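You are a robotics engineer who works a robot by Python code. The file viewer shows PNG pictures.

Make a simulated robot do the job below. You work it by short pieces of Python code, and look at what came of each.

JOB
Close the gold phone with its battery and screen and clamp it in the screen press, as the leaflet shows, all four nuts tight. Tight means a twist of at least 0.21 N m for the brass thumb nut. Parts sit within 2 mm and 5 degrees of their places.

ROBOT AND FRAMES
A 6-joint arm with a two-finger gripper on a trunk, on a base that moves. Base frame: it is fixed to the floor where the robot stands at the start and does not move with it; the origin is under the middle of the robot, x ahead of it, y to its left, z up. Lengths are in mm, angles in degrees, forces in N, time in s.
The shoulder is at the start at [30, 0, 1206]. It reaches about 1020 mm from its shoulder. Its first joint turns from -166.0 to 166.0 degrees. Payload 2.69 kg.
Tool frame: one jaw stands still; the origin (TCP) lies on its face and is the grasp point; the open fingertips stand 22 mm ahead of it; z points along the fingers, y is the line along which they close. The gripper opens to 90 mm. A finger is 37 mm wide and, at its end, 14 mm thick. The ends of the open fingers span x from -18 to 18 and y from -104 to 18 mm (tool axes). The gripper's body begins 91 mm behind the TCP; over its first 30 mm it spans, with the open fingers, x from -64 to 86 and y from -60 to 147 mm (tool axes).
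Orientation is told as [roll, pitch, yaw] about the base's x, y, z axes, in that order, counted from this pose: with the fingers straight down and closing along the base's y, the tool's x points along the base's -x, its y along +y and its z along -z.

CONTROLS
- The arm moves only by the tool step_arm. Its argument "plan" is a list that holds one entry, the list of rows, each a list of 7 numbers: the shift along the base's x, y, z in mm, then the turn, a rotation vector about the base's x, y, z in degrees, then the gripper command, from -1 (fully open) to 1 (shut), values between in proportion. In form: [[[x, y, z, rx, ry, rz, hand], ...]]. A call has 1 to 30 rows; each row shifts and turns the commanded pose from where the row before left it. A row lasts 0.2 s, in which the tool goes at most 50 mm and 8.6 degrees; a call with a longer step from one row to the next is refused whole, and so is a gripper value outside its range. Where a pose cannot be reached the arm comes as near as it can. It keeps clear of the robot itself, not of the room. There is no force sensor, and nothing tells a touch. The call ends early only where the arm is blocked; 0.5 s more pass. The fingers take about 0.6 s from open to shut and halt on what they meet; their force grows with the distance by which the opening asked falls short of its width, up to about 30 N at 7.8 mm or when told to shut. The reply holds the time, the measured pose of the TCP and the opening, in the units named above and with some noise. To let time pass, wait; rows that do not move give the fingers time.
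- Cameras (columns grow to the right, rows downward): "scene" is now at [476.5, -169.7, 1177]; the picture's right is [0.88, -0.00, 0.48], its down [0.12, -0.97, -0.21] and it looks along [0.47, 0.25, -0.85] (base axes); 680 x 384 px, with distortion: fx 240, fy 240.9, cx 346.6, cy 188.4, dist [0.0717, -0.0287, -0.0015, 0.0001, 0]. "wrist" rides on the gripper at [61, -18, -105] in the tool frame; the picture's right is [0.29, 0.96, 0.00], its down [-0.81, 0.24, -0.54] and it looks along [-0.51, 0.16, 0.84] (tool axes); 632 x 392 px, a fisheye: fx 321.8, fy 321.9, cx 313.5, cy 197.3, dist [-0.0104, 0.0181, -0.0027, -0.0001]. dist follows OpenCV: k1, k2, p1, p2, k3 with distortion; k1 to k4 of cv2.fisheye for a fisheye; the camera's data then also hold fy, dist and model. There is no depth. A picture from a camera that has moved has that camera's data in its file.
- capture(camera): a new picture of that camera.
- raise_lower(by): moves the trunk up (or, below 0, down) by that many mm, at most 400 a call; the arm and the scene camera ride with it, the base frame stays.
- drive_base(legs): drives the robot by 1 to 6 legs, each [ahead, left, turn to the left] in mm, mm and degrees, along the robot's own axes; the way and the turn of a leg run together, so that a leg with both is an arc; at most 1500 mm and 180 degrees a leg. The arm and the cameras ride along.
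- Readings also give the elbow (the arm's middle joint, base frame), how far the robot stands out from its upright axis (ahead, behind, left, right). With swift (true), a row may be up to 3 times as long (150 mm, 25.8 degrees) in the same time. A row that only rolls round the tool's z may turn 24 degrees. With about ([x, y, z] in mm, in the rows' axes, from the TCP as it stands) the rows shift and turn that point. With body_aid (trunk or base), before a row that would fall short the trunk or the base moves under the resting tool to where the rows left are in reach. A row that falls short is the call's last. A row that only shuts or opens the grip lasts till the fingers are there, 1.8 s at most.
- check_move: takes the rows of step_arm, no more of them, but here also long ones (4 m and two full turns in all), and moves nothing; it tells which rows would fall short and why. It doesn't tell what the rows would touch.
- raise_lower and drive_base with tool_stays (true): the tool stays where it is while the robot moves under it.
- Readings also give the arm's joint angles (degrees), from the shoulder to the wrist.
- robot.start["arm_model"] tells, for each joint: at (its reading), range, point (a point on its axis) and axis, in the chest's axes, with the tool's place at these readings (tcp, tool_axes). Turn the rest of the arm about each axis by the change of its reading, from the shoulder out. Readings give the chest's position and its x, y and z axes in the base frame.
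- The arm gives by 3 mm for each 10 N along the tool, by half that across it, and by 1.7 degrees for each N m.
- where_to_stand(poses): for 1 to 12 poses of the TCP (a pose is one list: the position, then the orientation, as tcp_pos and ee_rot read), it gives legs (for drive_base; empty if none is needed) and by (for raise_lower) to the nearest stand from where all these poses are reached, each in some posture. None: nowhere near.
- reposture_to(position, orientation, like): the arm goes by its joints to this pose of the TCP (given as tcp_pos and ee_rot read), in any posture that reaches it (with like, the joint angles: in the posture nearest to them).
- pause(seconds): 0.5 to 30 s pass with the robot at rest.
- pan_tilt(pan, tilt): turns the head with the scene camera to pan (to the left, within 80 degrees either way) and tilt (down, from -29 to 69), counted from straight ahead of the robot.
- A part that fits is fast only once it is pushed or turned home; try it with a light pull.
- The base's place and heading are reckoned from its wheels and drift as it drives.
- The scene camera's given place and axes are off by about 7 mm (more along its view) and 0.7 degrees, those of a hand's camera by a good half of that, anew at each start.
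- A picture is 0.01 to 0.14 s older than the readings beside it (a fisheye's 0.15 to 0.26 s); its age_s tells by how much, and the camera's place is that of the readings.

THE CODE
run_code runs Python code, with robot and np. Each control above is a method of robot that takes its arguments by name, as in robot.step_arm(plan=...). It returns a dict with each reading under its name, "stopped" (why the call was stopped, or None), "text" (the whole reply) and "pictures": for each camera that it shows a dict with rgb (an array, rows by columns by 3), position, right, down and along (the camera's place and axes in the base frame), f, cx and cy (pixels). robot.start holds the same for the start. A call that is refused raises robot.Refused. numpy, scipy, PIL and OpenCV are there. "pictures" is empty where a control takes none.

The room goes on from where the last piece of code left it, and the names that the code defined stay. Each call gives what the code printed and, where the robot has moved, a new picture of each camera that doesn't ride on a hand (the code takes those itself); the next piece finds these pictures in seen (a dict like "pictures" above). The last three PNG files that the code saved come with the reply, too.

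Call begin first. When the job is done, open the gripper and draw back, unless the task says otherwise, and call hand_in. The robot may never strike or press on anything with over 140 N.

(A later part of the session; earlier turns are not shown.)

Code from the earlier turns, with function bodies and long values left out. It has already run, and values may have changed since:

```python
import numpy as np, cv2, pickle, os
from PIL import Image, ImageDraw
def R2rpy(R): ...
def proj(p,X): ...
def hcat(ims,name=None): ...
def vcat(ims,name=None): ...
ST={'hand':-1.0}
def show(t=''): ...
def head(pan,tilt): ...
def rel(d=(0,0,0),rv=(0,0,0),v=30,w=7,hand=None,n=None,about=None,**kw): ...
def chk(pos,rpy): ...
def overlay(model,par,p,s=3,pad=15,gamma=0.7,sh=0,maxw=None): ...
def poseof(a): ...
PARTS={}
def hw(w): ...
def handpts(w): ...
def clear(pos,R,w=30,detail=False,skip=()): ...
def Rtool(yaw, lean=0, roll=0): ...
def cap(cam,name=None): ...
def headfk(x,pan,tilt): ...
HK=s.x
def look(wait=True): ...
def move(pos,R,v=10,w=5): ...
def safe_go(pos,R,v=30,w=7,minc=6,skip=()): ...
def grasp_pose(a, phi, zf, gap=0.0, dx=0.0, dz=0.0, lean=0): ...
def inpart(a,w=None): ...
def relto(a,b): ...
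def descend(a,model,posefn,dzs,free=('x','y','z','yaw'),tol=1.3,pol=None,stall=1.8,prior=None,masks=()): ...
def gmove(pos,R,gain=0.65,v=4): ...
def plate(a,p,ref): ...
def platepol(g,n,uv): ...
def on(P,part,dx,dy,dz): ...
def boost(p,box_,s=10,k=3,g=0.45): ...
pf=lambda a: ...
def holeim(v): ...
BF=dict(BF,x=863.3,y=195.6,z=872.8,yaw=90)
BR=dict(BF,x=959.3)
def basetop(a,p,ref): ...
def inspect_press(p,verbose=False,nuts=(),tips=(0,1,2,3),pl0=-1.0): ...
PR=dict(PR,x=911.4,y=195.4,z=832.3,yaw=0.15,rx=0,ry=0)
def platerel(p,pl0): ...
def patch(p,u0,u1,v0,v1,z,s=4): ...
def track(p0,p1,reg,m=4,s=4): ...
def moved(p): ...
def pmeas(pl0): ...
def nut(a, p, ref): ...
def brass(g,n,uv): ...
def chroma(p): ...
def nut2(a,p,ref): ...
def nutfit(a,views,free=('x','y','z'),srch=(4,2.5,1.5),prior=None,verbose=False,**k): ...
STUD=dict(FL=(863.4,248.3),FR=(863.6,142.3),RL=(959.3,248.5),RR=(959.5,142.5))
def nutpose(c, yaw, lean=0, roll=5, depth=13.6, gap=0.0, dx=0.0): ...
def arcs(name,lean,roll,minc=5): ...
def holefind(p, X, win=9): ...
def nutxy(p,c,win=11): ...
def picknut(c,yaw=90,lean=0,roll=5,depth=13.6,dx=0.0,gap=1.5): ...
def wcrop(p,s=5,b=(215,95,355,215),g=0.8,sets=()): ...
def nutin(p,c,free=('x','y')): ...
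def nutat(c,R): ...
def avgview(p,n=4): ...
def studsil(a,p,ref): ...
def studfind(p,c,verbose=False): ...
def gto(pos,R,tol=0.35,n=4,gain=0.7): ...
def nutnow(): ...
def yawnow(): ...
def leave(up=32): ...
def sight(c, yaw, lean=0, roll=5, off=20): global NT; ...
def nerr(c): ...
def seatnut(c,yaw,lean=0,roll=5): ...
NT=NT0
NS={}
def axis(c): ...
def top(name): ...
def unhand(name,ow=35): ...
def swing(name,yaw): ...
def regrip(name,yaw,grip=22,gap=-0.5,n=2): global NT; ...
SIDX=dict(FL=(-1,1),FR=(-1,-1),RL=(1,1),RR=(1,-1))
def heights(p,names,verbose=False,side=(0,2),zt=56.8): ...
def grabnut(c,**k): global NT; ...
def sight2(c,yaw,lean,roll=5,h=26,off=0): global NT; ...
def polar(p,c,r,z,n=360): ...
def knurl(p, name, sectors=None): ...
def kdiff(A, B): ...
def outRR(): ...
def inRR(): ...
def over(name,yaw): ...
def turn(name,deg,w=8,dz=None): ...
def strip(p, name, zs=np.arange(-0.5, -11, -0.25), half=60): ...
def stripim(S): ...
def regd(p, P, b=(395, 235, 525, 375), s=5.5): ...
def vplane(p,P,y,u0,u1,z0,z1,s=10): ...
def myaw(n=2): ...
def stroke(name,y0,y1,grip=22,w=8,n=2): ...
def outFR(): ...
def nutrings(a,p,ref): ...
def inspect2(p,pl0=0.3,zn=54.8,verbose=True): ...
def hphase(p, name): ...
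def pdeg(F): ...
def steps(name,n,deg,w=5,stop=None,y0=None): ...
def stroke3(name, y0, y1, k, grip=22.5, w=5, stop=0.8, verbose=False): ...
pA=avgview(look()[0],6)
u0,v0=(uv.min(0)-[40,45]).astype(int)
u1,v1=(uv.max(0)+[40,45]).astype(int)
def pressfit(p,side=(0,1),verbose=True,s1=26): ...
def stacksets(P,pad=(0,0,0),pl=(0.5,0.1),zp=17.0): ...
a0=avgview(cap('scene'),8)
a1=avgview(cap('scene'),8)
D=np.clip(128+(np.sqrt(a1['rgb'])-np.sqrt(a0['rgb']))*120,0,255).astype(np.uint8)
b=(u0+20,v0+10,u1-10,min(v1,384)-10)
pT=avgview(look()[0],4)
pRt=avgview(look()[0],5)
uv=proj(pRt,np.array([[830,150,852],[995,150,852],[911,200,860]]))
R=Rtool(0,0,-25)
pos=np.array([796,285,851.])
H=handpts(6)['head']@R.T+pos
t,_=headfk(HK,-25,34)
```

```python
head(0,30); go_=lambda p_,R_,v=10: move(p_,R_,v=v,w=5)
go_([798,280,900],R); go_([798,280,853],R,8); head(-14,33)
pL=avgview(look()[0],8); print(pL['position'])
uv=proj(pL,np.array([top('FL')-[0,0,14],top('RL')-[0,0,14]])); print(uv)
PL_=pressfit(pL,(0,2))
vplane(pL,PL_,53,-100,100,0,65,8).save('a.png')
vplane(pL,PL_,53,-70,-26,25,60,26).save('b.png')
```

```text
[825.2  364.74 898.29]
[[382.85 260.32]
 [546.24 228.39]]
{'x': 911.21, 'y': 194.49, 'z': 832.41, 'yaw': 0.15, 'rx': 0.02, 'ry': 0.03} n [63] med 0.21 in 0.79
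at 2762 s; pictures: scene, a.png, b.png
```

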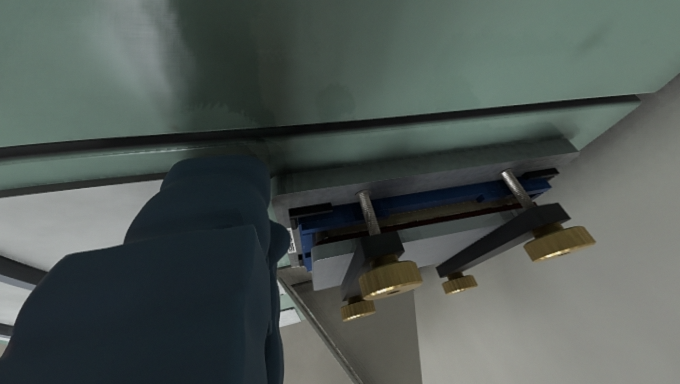

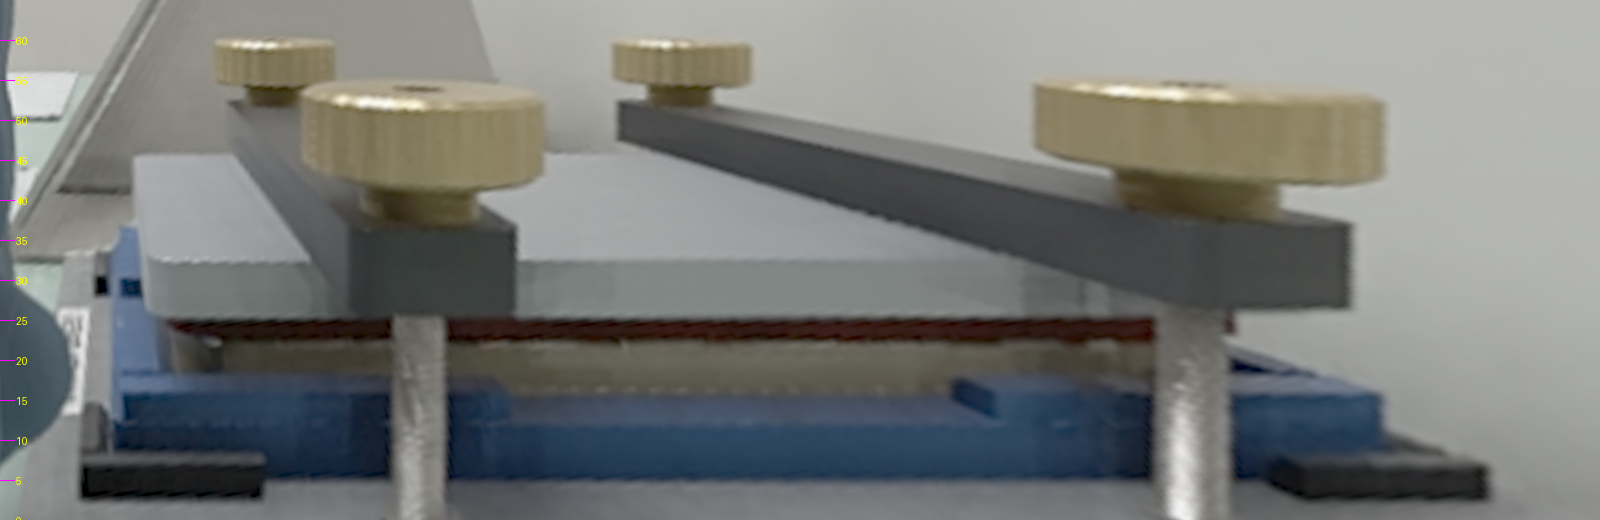

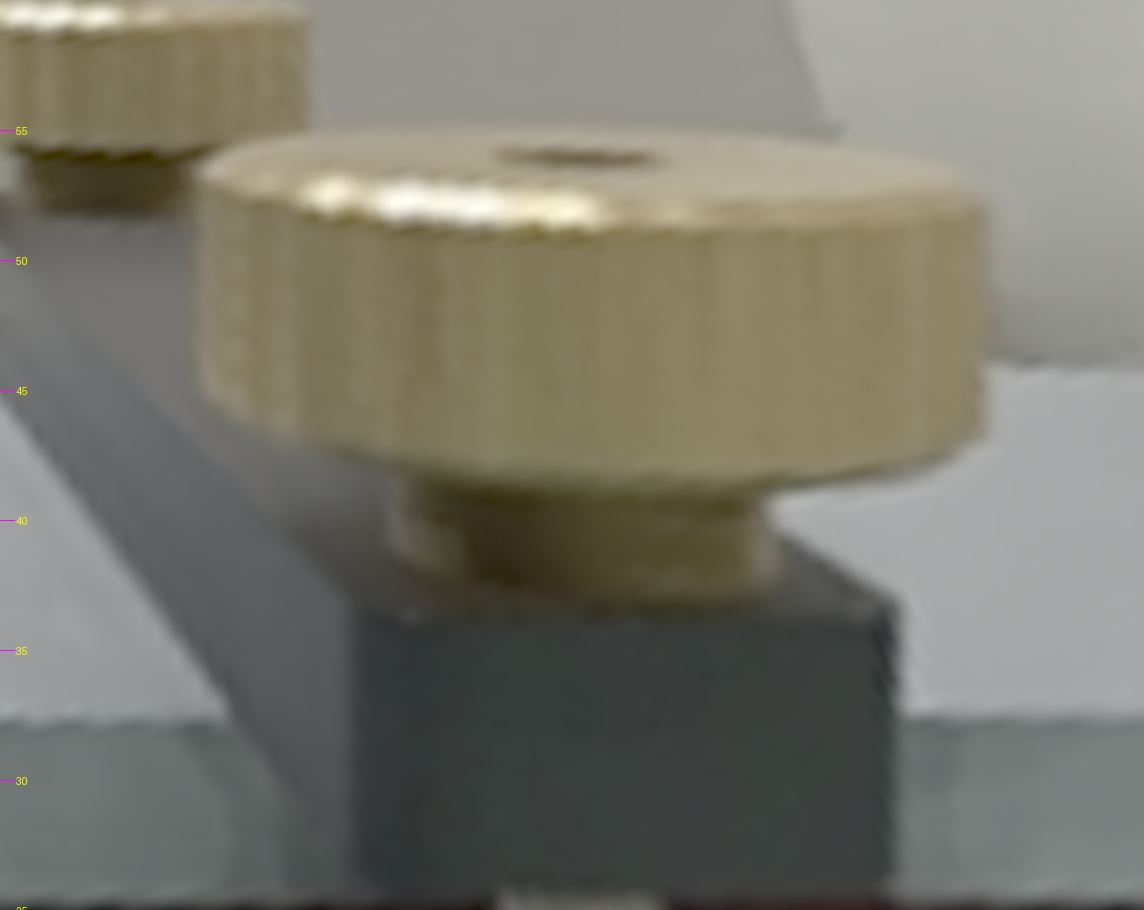

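```python
head(0,30); go_([798,280,905],R); go_([798,270,930],Rtool(0)); head(0,18); rel(hand=hw(35),n=2); safe_go([845,255,938],Rtool(100))
src='''
def lags(name,deg,n,count=True):
    # n steps of deg (clockwise positive); the measured yaw less the running command
    global CMD
    L=[]
    for i in range(n):
        rel([0,0,-deg/360],[0,0,-deg],w=8,about=ST['R']@NT); CMD-=deg; L.append(yawnow()-CMD)
        if count: NS[name]['ang']+=deg; NS[name]['z']-=deg/360
    return np.array(L)
'''
open('/workdir/runs/start0/lib13.py','a').write(src); exec(src)
NS['FL']['depth']=12.6
over('FL',60); look(); NT=ST['R'].T@(top('FL')-ST['pos']); CMD=yawnow()
fb=lags('FL',-3.1,16,False); ff=lags('FL',3.1,16,False); print('free ccw %.2f cw %.2f'%(fb.mean(),ff.mean()),fb.std().round(2))
va,err=regrip('FL',60,grip=22); CMD=yawnow(); p0_=hphase(avgview(look()[1],2),'FL')
gb=lags('FL',-3.1,16); p1_=hphase(avgview(look()[1],2),'FL'); gf=lags('FL',3.1,16); p2_=hphase(avgview(look()[1],2),'FL')
print('grip ccw %.2f cw %.2f'%(gb.mean(),gf.mean()),ST['w'],pdeg(p0_),pdeg(p1_),pdeg(p2_)); print(gb.round(1)); print(gf.round(1))
```

```text
free ccw -0.29 cw -0.04 0.09
grip ccw -0.47 cw 0.02 26.3 [-0.3  0.5] [-1.3 -1.6] [0.8 2.2]
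[-0.6 -0.3 -0.5 -0.3 -0.4 -0.5 -0.5 -0.3 -0.6 -0.4 -0.8 -0.3 -0.5 -0.7 -0.3 -0.5]
[-0.2  0.2 -0.3  0.  -0.1  0.3 -0.1  0.2 -0.2  0.2 -0.2  0.  -0.1  0.3  0.2  0.1]
at 2815 s; pictures: scene
```

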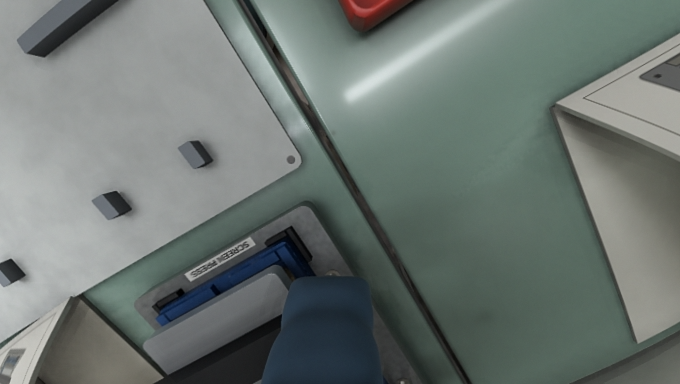

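```python
unhand('FL'); rel([0,0,35],v=8); safe_go([870,225,940],Rtool(-30)); safe_go([875,195,940],Rtool(-60,-7,5))
NS['FR']['depth']=12.6; over('FR',-60); ims=[]
for i in range(4):
    L,S,vs=stroke3('FR',-36,-98,6); unhand('FR'); ims.append(boost(avgview(look()[0],3),(270,140,350,290),5,k=2,g=0.5))
    if L.max()>0.8 or S.sum()>8: break
def viewV1():
    rel(hand=hw(6),n=2); safe_go([790,270,935],Rtool(60)); head(0,30); safe_go([765,285,900],Rtool(90)); safe_go([765,285,858],Rtool(90),v=12); head(15,30); p=avgview(look()[0],6)
    head(0,18); safe_go([770,270,935],Rtool(90),v=15); return p
outFR(); pA2=viewV1()
b=(180,235,365,345)
vcat([boost(pA,b,7,k=2),boost(pA2,b,7,k=2)],'a.png'); hcat(ims,'b.png')
```

```text
FR ang 1267 err [ 0.1  0.3 -0.3] lag [0.3 0.5 0.5 0.4 0.7 0.4] slip [ 0.5 -0.5  0.5  0.2  0.7 -0.3] w 26.4 26.4 z -6.32
FR ang 1327 err [ 0.1  0.3 -0.2] lag [-0.2  0.1  0.1  0.1  0.3  0.2] slip [-0.4  1.6 -0.8  0.7  0.1  0.8] w 26.2 26.2 z -6.48
FR ang 1384 err [ 0.1 -0.3 -0.2] lag [-0.1  0.3  0.4  0.   0.2  0.3] slip [0.4 0.4 0.6 1.3 0.2 2.5] w 26.3 26.3 z -6.64
FR ang 1442 err [-0.4 -0.1 -0.2] lag [0.7 0.4 0.5 0.7 0.6 0.5] slip [ 0.6  0.1  0.7 -0.7  1.1  1.9] w 26.7 27.1 z -6.80
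at 2904 s; pictures: scene, a.png, b.png
```

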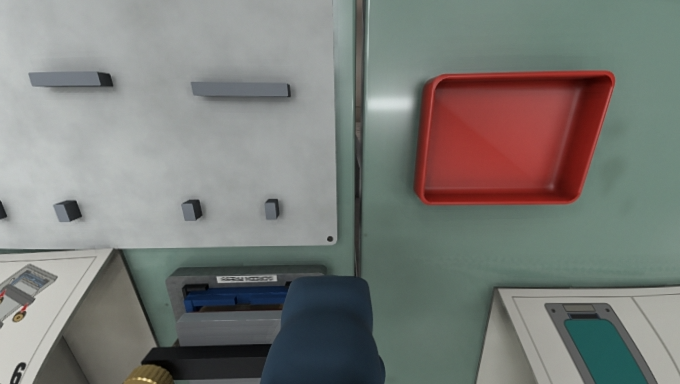

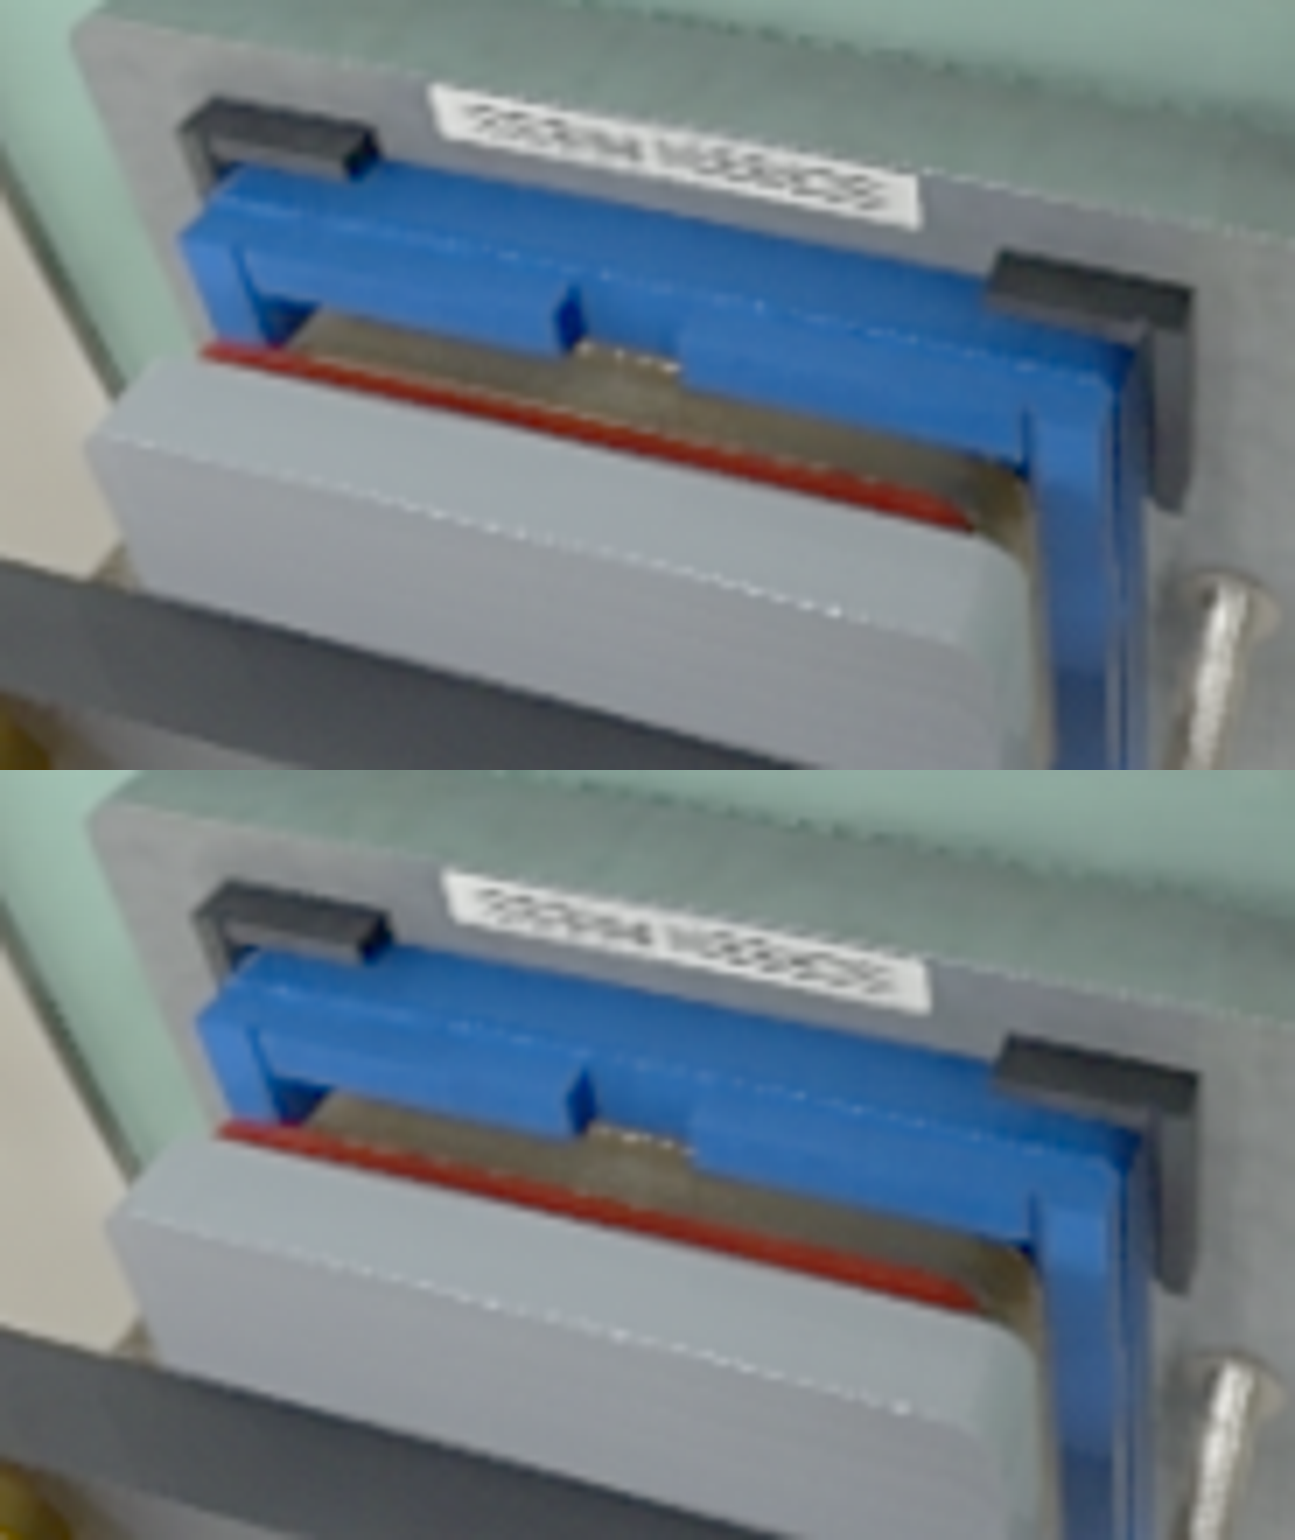

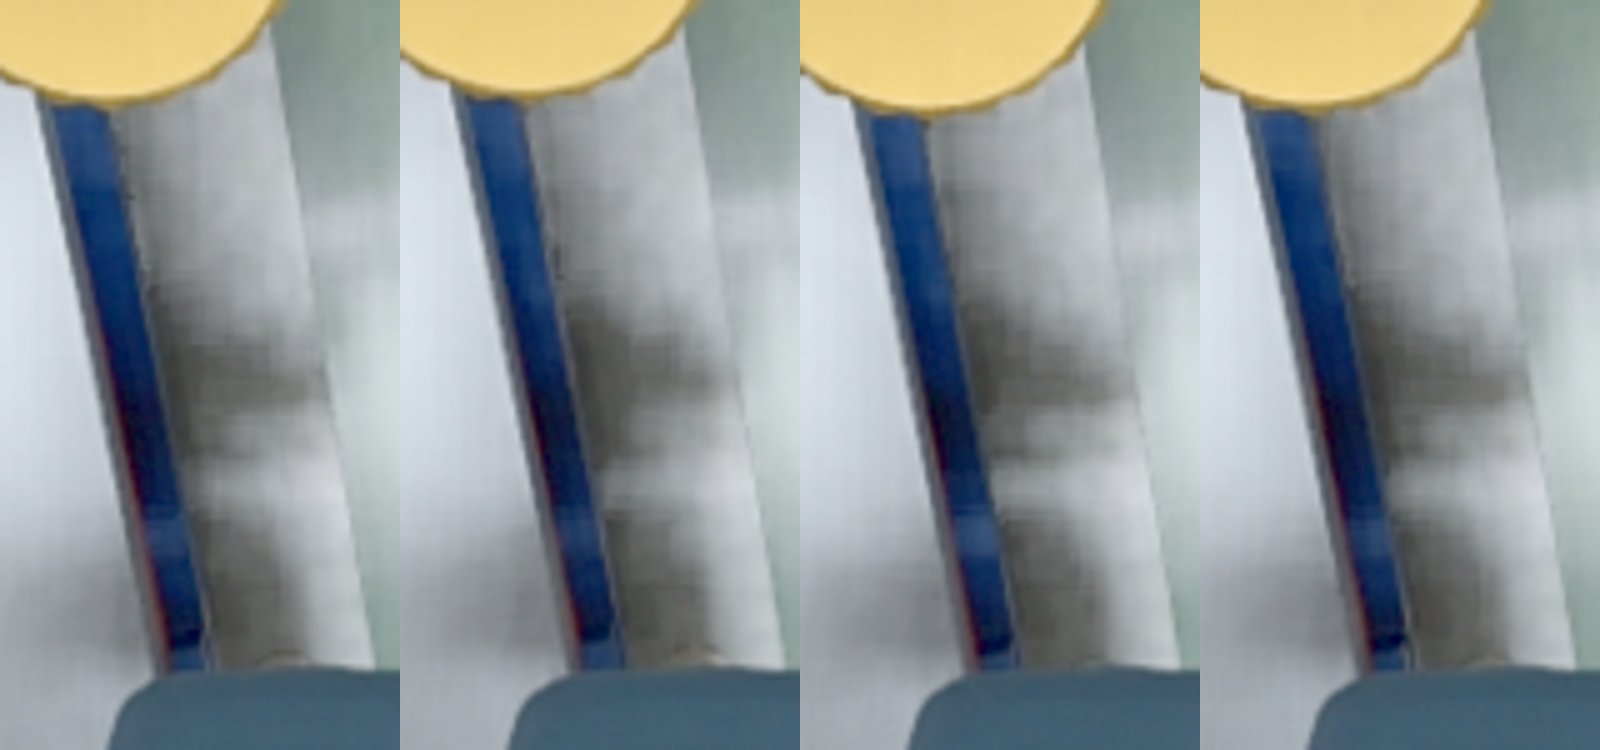

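```python
def viewLowFront(v=288,u=815,pan=22):
    R=Rtool(90,0,-25); rel(hand=hw(6),n=2); head(0,30)
    move([u-25,v,915],R,v=12,w=6); move([u,v,858],R,v=8); head(pan,33); p=avgview(look()[0],8)
    head(0,30); move([u-25,v,915],R,v=12); move([780,265,935],Rtool(90),v=12,w=6); head(0,18); return p
pLF=viewLowFront(); print(pLF['position'])
def uplane(p,P,x,v0,v1,z0,z1,s=10,g=0.5):
    c,R=poseof(P); V,Z=np.meshgrid(np.arange(v1,v0,-1/s),np.arange(z1,z0,-1/s)); X=np.stack([x+0*V.ravel(),V.ravel(),Z.ravel()],1)@R.T+c; uv=proj(p,X).astype(np.float32)
    im=cv2.remap(p['rgb'].astype(np.float32),uv[:,0].reshape(V.shape),uv[:,1].reshape(V.shape),cv2.INTER_CUBIC); im=Image.fromarray((255*(np.clip(im,0,255)/255)**g).astype(np.uint8)); d=ImageDraw.Draw(im)
    for z in range(int(np.ceil(z0/5))*5,int(z1),5): d.line([0,(z1-z)*s,14,(z1-z)*s],fill=(255,0,255)); d.text((16,(z1-z)*s-5),str(z),fill=(255,255,0))
    for v in range(int(np.ceil(v0/10))*10,int(v1),10): d.line([(v1-v)*s,0,(v1-v)*s,12],fill=(255,0,255)); d.text(((v1-v)*s-6,14),str(v),fill=(255,255,0))
    return im
Image.fromarray(pLF['rgb'].astype(np.uint8)).save('b.png')
uplane(pLF,PR,-48,-80,80,-20,68,10).save('a.png')
```

```text
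[730.86 261.1  904.14]
at 2916 s; pictures: scene, b.png, a.png
```

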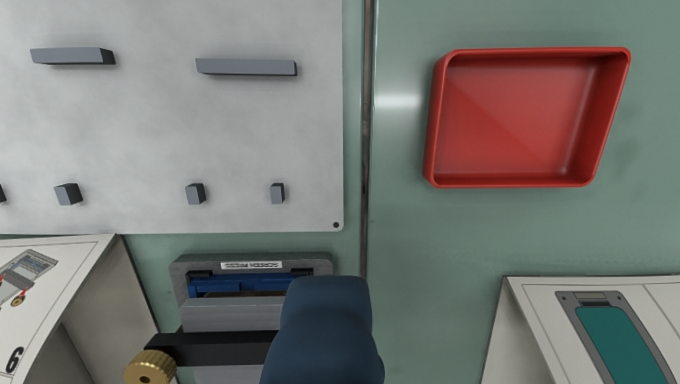

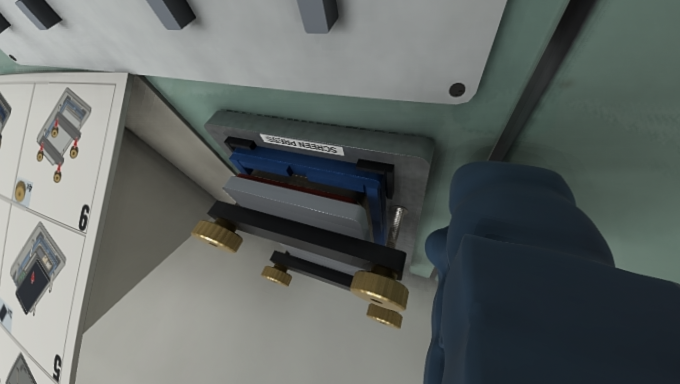

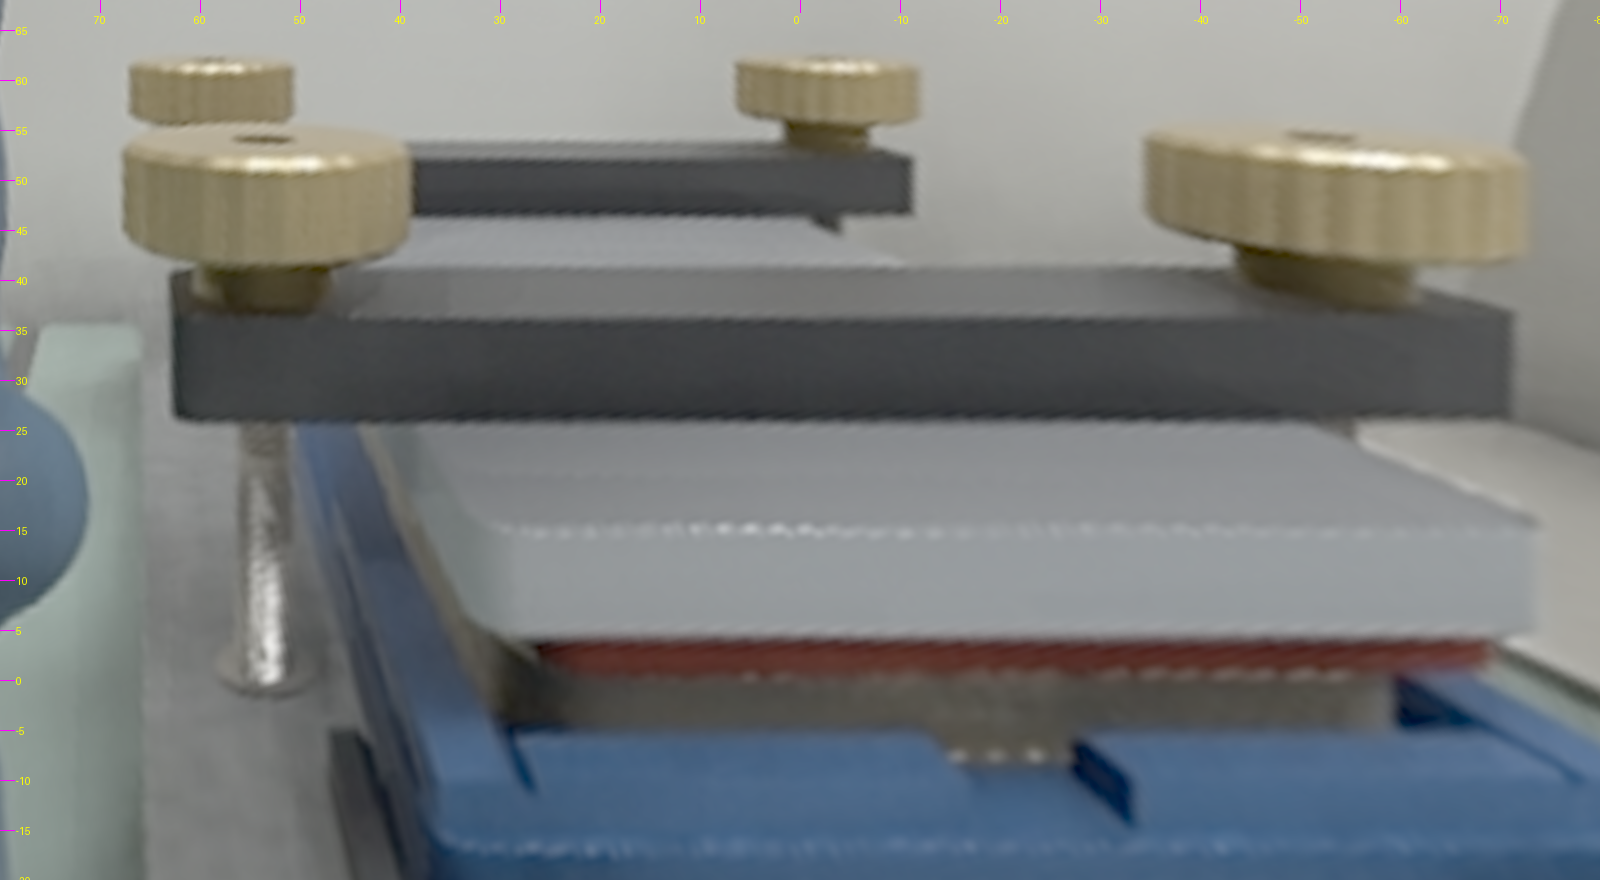

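```python
src='''
def stroke4(name,y0,y1,k,grip=22,w=7,stop=9,n=2,phase=True):
    # one stroke either way in k steps; lags, and the slip of the teeth in the grip
    global CMD
    s=NS[name]; sg=np.sign(y0-y1)
    while abs(y0-yawnow())>200: swing(name,yawnow()+np.sign(y0-yawnow())*150)
    swing(name,y0); va,err=regrip(name,y0,grip,n=n); CMD=yawnow(); deg=(y0-y1)/k; L=[]; S=[]; w0=ST['w']
    if phase: ph=hphase(avgview(va[1],2),name)
    for i in range(k):
        L.append(lags(name,deg,1)[0]*sg)
        if phase:
            F=hphase(avgview(look()[1],2),name); sl=-sg*np.degrees(np.angle((F*np.conj(ph)).sum()))/24; sl=sl+15 if sl<-3.5 else sl; ph=F; S.append(sl)
        if L[-1]>stop or sum(S)>14: break
    tot=max(sum(S),0); s['ang']-=sg*tot; s['z']+=sg*tot/360
    print(name,'ang %.0f'%s['ang'],'err',err.round(1),'lag',np.round(L,1),'mean %.2f'%np.mean(L),'slip %.1f'%sum(S),'w',w0,ST['w'])
    return np.array(L),np.array(S)
'''
open('/workdir/runs/start0/lib13.py','a').write(src); exec(src)
rel(hand=hw(35),n=2); safe_go([830,255,940],Rtool(0)); safe_go([850,250,940],Rtool(-110)); over('FL',-110)
for y0,y1 in ((-125,125),(-125,125),(-70,0)):
    L,S=stroke4('FL',y0,y1,int(abs(y0-y1)/10)); unhand('FL')
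pl_=avgview(look()[0],5); boost(pl_,(250,250,580,384),5,k=2,g=0.5).save('a.png')
```

```text
FL ang 1235 err [ 0.5 -0.   1. ] lag [ 0.5  0.5  0.4  0.3  0.5  0.4  0.2  0.2  0.1  0.2  0.4  0.4  0.3  0.1  0.3  0.5  0.2  0.2  0.3 -0.   0.3  0.1  0.3  0.1  0. ] mean 0.27 slip 9.9 w 26.7 26.4
FL ang 995 err [ 0.5 -0.2  0.6] lag [ 0.1  0.1  0.1  0.1  0.   0.1 -0.1  0.1  0.3  0.1  0.   0.1 -0.1  0.4  0.1  0.   0.2  0.3  0.   0.1  0.1  0.3  0.3  0.3  0.1] mean 0.12 slip 9.9 w 26.8 26.8
FL ang 925 err [ 0.1 -0.2  0.4] lag [-0.1 -0.1 -0.2 -0.1 -0.2 -0.1 -0.1] mean -0.13 slip 0.1 w 27.3 26.6
at 3020 s; pictures: scene, a.png
```

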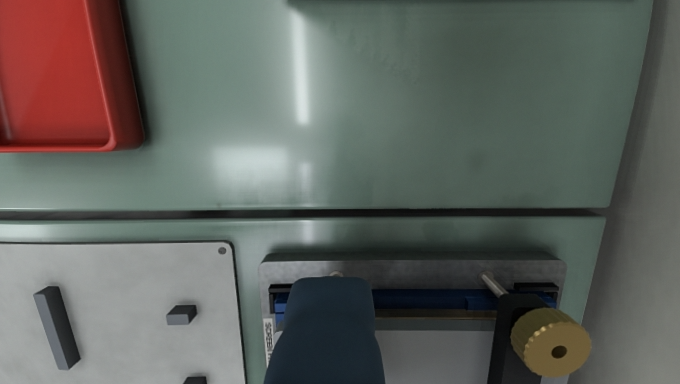

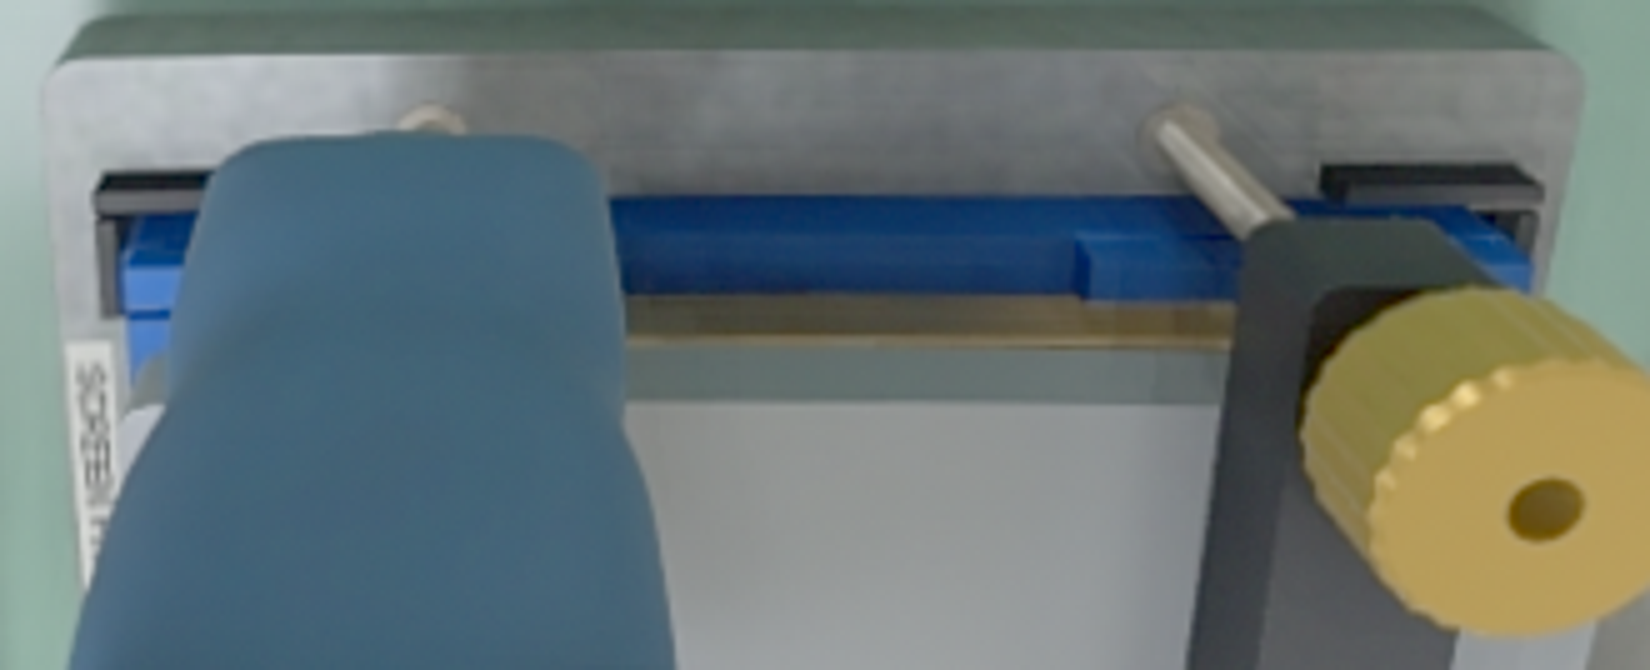

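```python
L,S=stroke4('FL',-110,115,3,phase=False); unhand('FL')
rel([0,0,35],v=8); safe_go([930,250,940],Rtool(60)); safe_go([945,255,940],Rtool(0)); over('RL',-10)
for i in range(4):
    L,S=stroke4('RL',-12,112,4,phase=False); unhand('RL')
rel([0,0,35],v=8); safe_go([900,255,940],Rtool(90))
pA3=viewV1(); b=(180,235,365,345)
vcat([boost(pA2,b,7,k=2),boost(pA3,b,7,k=2)],'a.png')
```

```text
FL ang 700 err [0.4 0.5 0.4] lag [-0.2  0.2  0.3] mean 0.10 slip 0.0 w 26.5 26.5
RL ang 1074 err [-0.1 -0.1  0.3] lag [-0.2 -0.2 -0.1 -0.2] mean -0.17 slip 0.0 w 26.4 26.4
RL ang 950 err [-0.7  0.5  0. ] lag [-0.2 -0.2 -0.3 -0.3] mean -0.25 slip 0.0 w 26.3 26.3
RL ang 826 err [-0.   0.4 -0.2] lag [0.2 0.2 0.2 0.2] mean 0.20 slip 0.0 w 26.9 26.4
RL ang 702 err [0.3 0.3 0.4] lag [-0.3 -0.3 -0.5 -0.5] mean -0.40 slip 0.0 w 27.0 27.0
at 3111 s; pictures: scene, a.png
```

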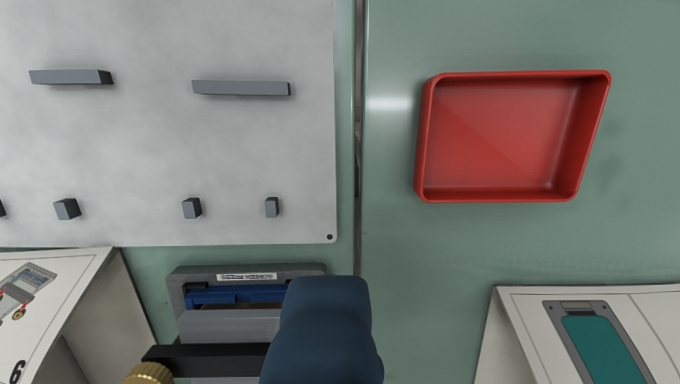

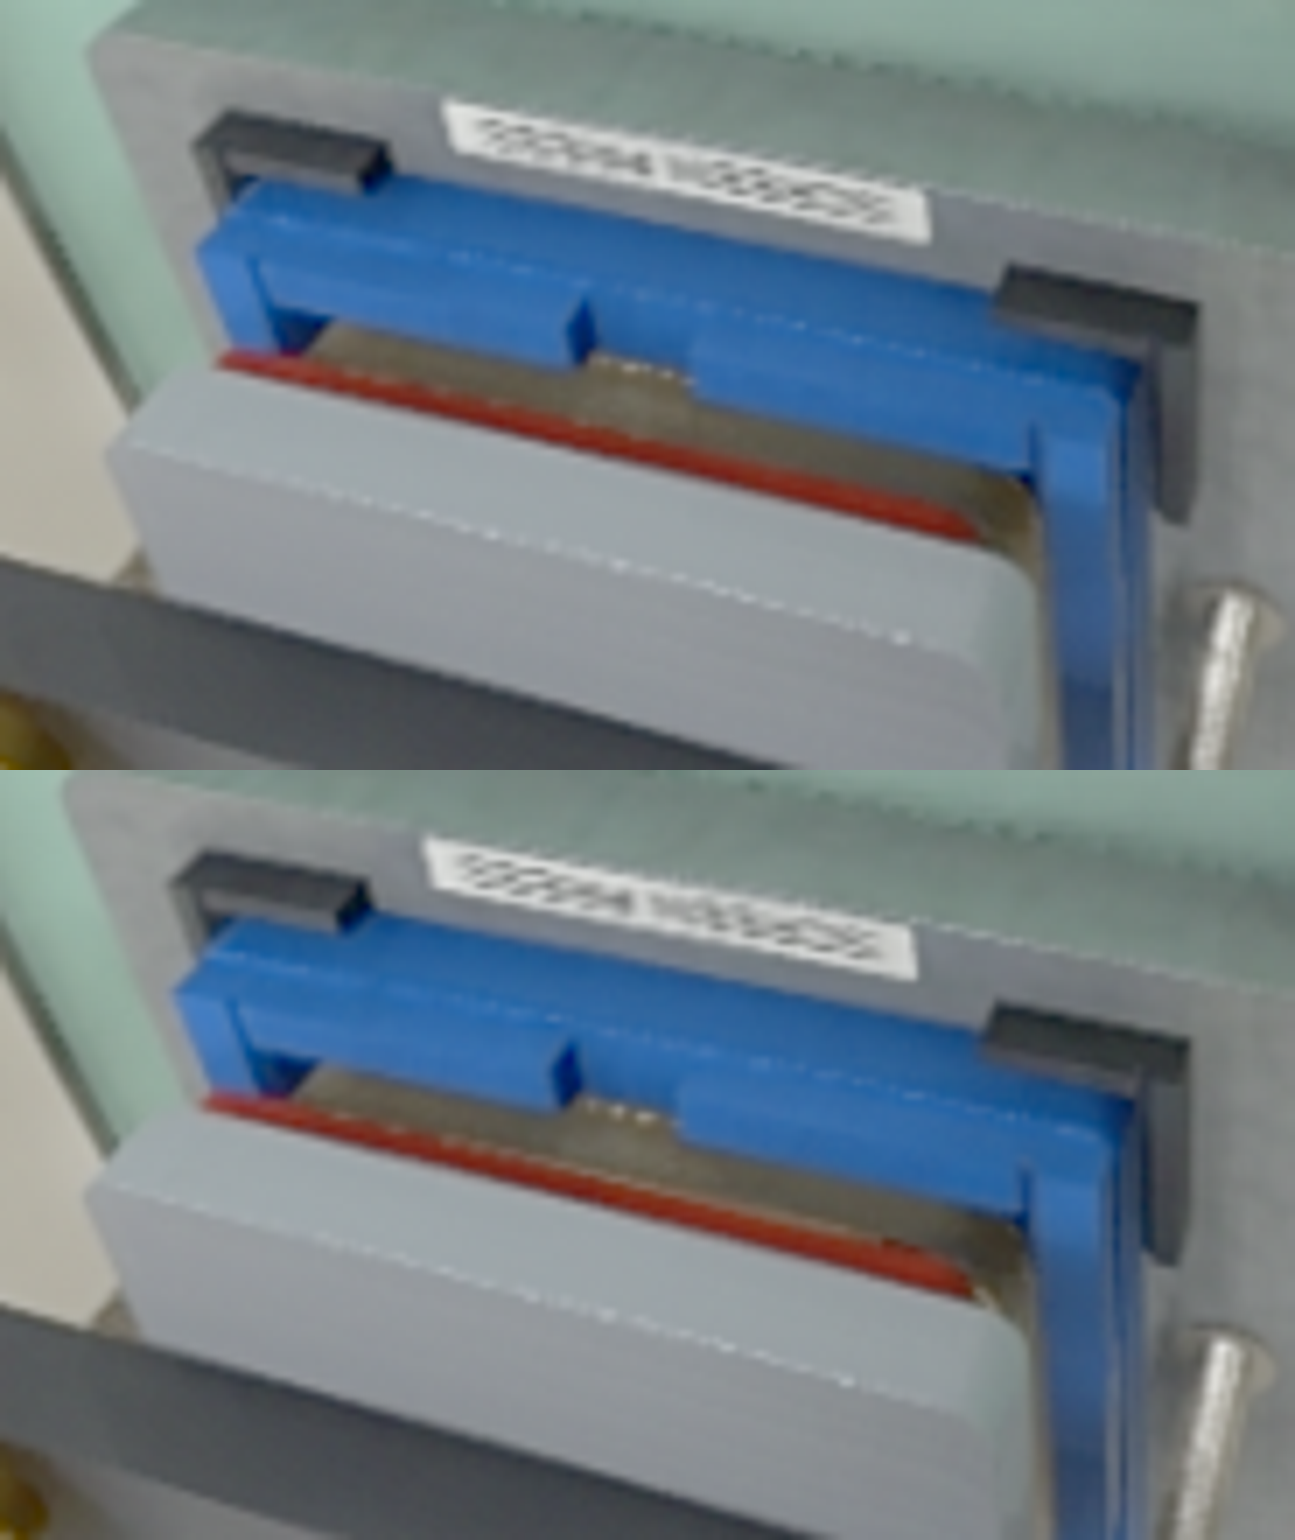

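```python
rel(hand=hw(35),n=2); safe_go([830,235,940],Rtool(0)); safe_go([875,195,940],Rtool(-60,-7,5)); over('FR',-80)
for i in range(12):
    L,S=stroke4('FR',-98,-36,2,phase=False,n=1); unhand('FR')
outFR()
```

```text
FR ang 1380 err [ 0.3  0.3 -0.4] lag [0.1 0.2] mean 0.15 slip 0.0 w 26.8 26.4
FR ang 1318 err [0.4 0.1 0.3] lag [0.2 0.2] mean 0.20 slip 0.0 w 26.2 26.2
FR ang 1256 err [ 0.  -0.4  0.2] lag [ 0.  -0.2] mean -0.10 slip 0.0 w 26.4 26.4
FR ang 1194 err [ 0.4  0.1 -0.1] lag [ 0.7 -0.2] mean 0.25 slip 0.0 w 26.1 26.5
FR ang 1132 err [-0.  -0.2 -0.1] lag [0.1 0.3] mean 0.20 slip 0.0 w 26.4 26.4
FR ang 1070 err [-0.  -0.2 -0.4] lag [0.2 0.3] mean 0.25 slip 0.0 w 26.5 26.5
FR ang 1008 err [ 0.  -0.5  0.6] lag [-0.5 -0. ] mean -0.25 slip 0.0 w 26.3 26.3
FR ang 946 err [ 0.1 -0.5  0.2] lag [0.1 0. ] mean 0.05 slip 0.0 w 26.4 26.4
FR ang 884 err [-0.3 -0.5  0.1] lag [-0.4  0.1] mean -0.15 slip 0.0 w 26.5 26.5
FR ang 822 err [0.1 0.2 0.1] lag [-0.1 -0.1] mean -0.10 slip 0.0 w 26.5 26.5
FR ang 760 err [ 0.   0.  -0.3] lag [-0.1 -0.1] mean -0.10 slip 0.0 w 26.2 26.2
FR ang 698 err [0.2 0.  0.1] lag [0.  0.3] mean 0.15 slip 0.0 w 26.6 26.3
at 3239 s; pictures: scene
```

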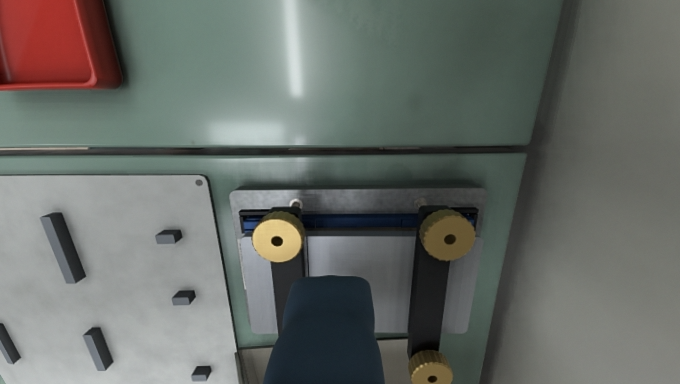

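```python
inRR()
import io,contextlib
for i in range(24):
    buf=io.StringIO()
    with contextlib.redirect_stdout(buf): L,S=stroke4('RR',80,100,1,phase=False,n=1)
    unhand('RR')
    if i%4==3 or 'STOP' in buf.getvalue(): print(buf.getvalue().strip())
outRR()
pLF2=viewLowFront()
uplane(pLF2,PR,-48,-80,80,-20,68,10).save('a.png')
```

```text
RR ang 1098 err [-0.5 -0.2 -0.4] lag [0.1] mean 0.10 slip 0.0 w 26.8 26.8
RR ang 1018 err [ 0.1  0.3 -0.2] lag [-0.1] mean -0.10 slip 0.0 w 27.0 27.0
RR ang 938 err [ 0.3 -0.2  0.3] lag [0.1] mean 0.10 slip 0.0 w 26.3 26.3
RR ang 858 err [-0.   0.2 -0.1] lag [-0.4] mean -0.40 slip 0.0 w 26.7 26.7
RR ang 778 err [ 0.   0.6 -0.2] lag [0.4] mean 0.40 slip 0.0 w 27.0 27.0
RR ang 698 err [-0.5 -1.3 -0.2] lag [0.2] mean 0.20 slip 0.0 w 26.5 26.5
at 3442 s; pictures: scene, a.png
```

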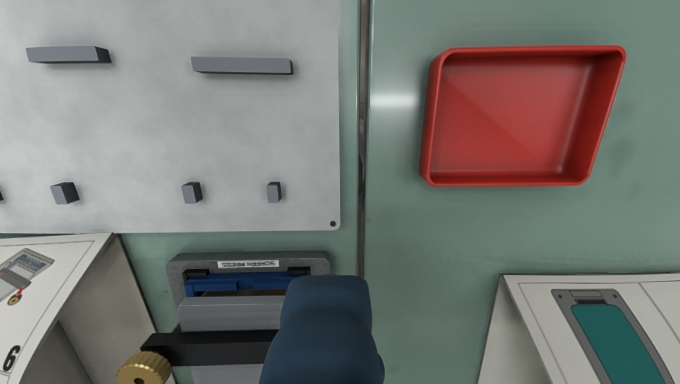

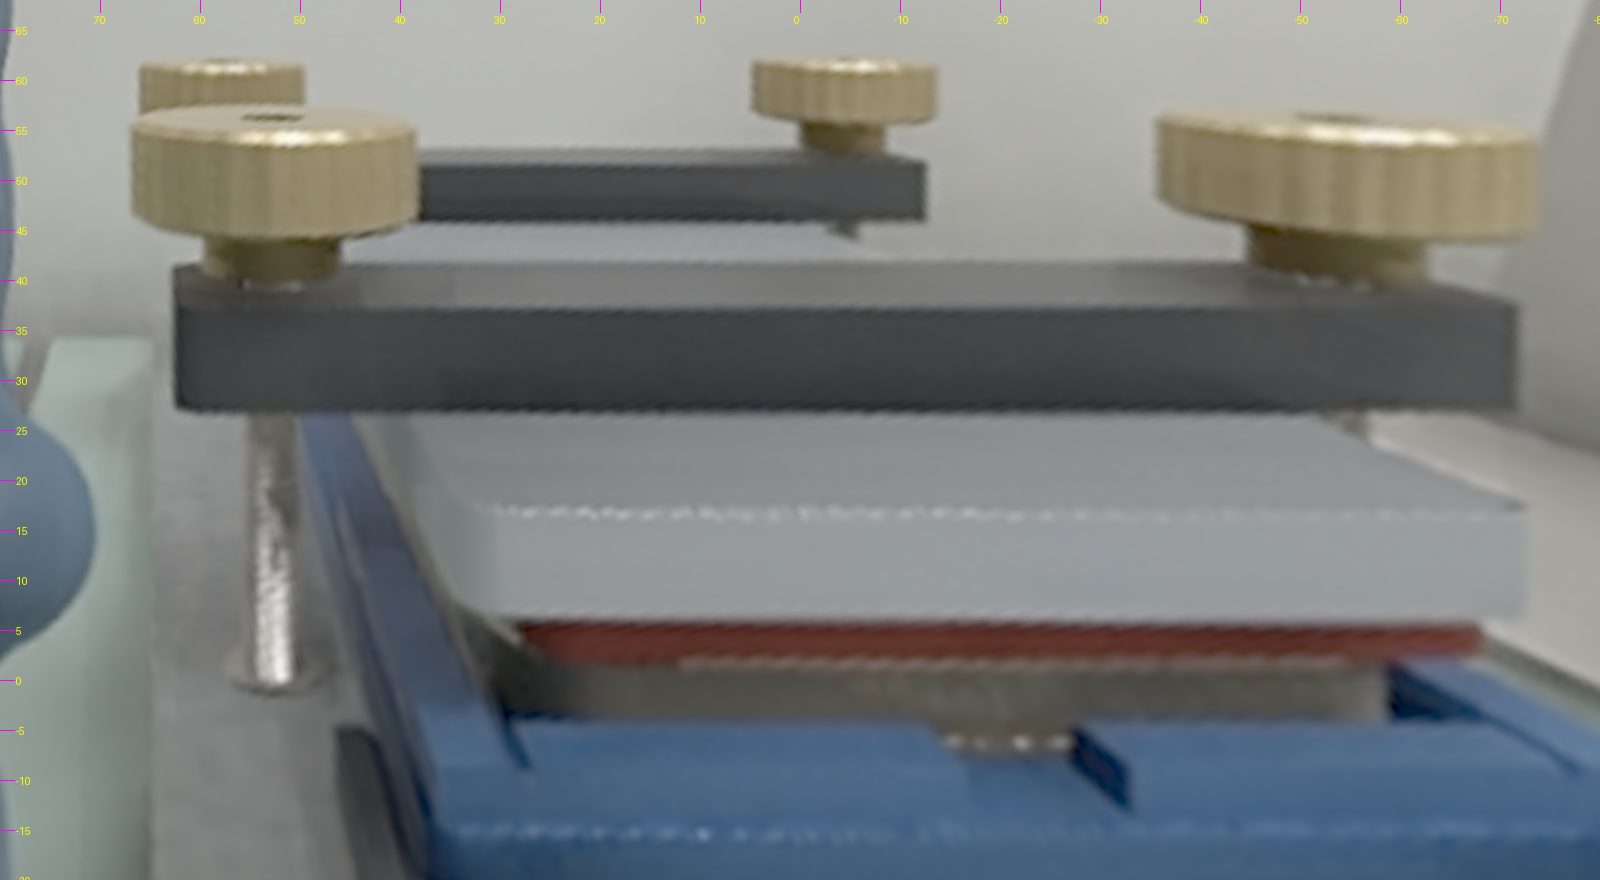

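```python
def viewTop(zn=56):
    rel(hand=hw(15),n=2); safe_go([880,245,945],Rtool(90)); safe_go([960,215,945],Rtool(90)); head(0,10)
    p=avgview(look()[0],4); P1,a=inspect2(p,zn=zn); head(0,18); return p,P1,a
pT,P1,a=viewTop(); d_,r_=relto(a,P1)
PLT=on(PR,dict(PARTS['plate'],top=True),d_[0],d_[1],29.9); PLT['yaw']+=r_[2]
NUTM=[dict(x=STUD[k][0],y=STUD[k][1],z=889,yaw=0,L=28,W=28,h=16) for k in SIDX]
safe_go([905,250,945],Rtool(30)); rel(hand=hw(88),n=3)
pf=lambda a:grasp_pose(a,10.3,14.5,gap=1.5)
pos,R=pf(PLT); print(pos,clear(pos,R,88,detail=True),clear(pos+[0,0,45],R,88,detail=True))
safe_go(pos+[0,0,50],R,v=15)
PLT,vs=descend(PLT,plate,pf,[30,18],pol=platepol,masks=[BF,BR]+NUTM,free=('x','y','yaw'),prior=dict(yaw=.1,x=1,y=1))
hcat([overlay(plate,PLT,p,s=1,pad=700) for p in vs],'a.png')
```

```text
{'x': 911.58, 'y': 195.17, 'z': 831.81, 'yaw': 0.12, 'rx': -0.18, 'ry': -0.35, 'zn': 56.02} n [64, 57] med 0.16 in 0.97 
{'x': 911.84, 'y': 195.33, 'z': 862.76, 'yaw': -0.63} n [77] med 0.14 in 0.91 
plate [ 0.45  0.06 30.95] [-0.    0.   -0.75]
[912.26 235.02 876.47] {} {}
30 err [-1.36  0.06  1.31] fixtip [-1.3, 43.5, 23.9] capsule [-1.0, -53.7, 29.8] relrot [10.2, -0.2, 0.2] 87.6
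18 err [-0.8  -0.14 -0.74] fixtip [-0.7, 43.5, 9.9] capsule [-1.2, -53.8, 15.1] relrot [10.6, -0.2, -0.3] 87.6
at 3455 s; pictures: scene, a.png
```

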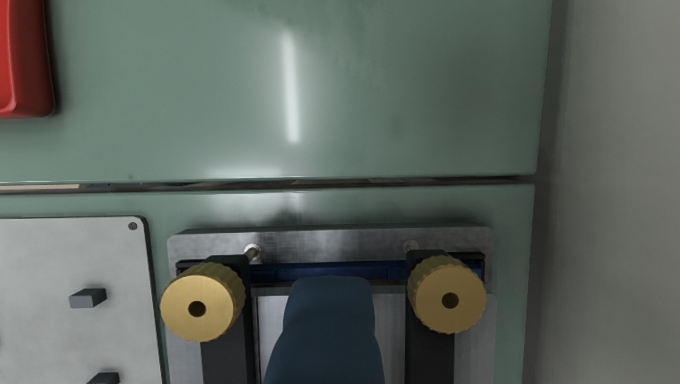

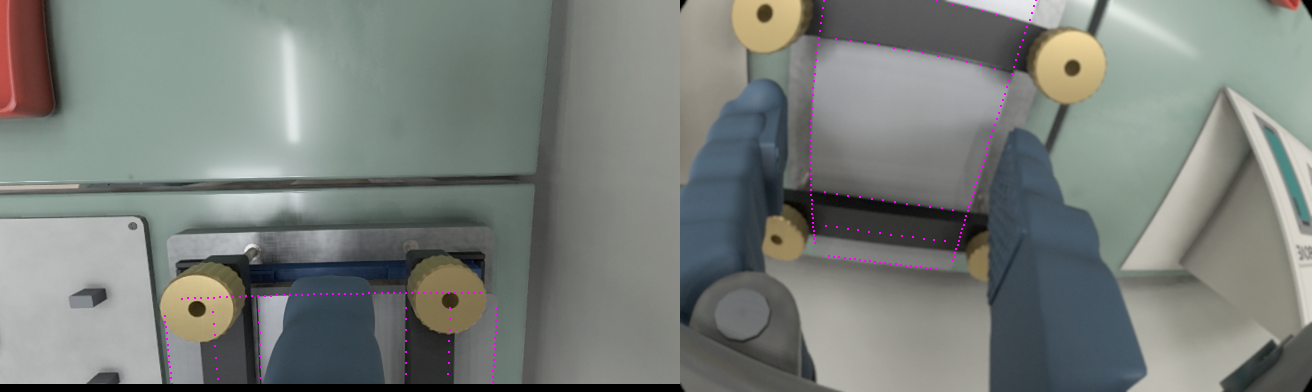

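```python
print({k:round(float(PLT[k]),2) for k in('x','y','z','yaw')})
PLT=on(PR,dict(PARTS['plate'],top=True),d_[0],d_[1],29.9); PLT['yaw']+=r_[2]; PLT['y']+=0.3
pf=lambda a:grasp_pose(a,10.3,14.5,gap=1.2)
pos,R=pf(PLT)
for dz in(10,4,0):
    gmove(pos+[0,0,dz],R,gain=0.85); vs=look(); print(dz,(ST['pos']-pos).round(1))
vs=gto(pos,R,tol=0.5,n=3); print((ST['pos']-pos).round(1),*inpart(PLT))
va=vs
rel(hand=hw(83),n=3); show(); rel(hand=hw(76),n=4); show(); vs=look()
hcat([Image.fromarray(p['rgb']) for p in vs],'a.png')
```

```text
{'x': 912.3, 'y': 195.51, 'z': 862.2, 'yaw': -0.62}
10 [ 0.1  0.4 10. ]
4 [ 0.4 -0.1  4.5]
0 [-0.4  0.4  0.2]
[-0.7  0.1  0.2] fixtip [-0.7, 43.2, -7.2] capsule [-0.7, -53.9, -1.1] relrot [10.1, -0.1, -0.0]
 pos [911.19 234.63 876.19] rpy [10.   -0.1  -0.62] w 82.2 q [-13.1, 47.5, 0.0, 78.3, 12.4, 52.1, 6.2] t 3462.0
 pos [911.31 234.71 876.39] rpy [10.2   0.   -0.62] w 80.8 q [-13.1, 47.5, 0.0, 78.3, 12.6, 52.2, 6.1] t 3463.2
at 3464 s; pictures: scene, a.png
```

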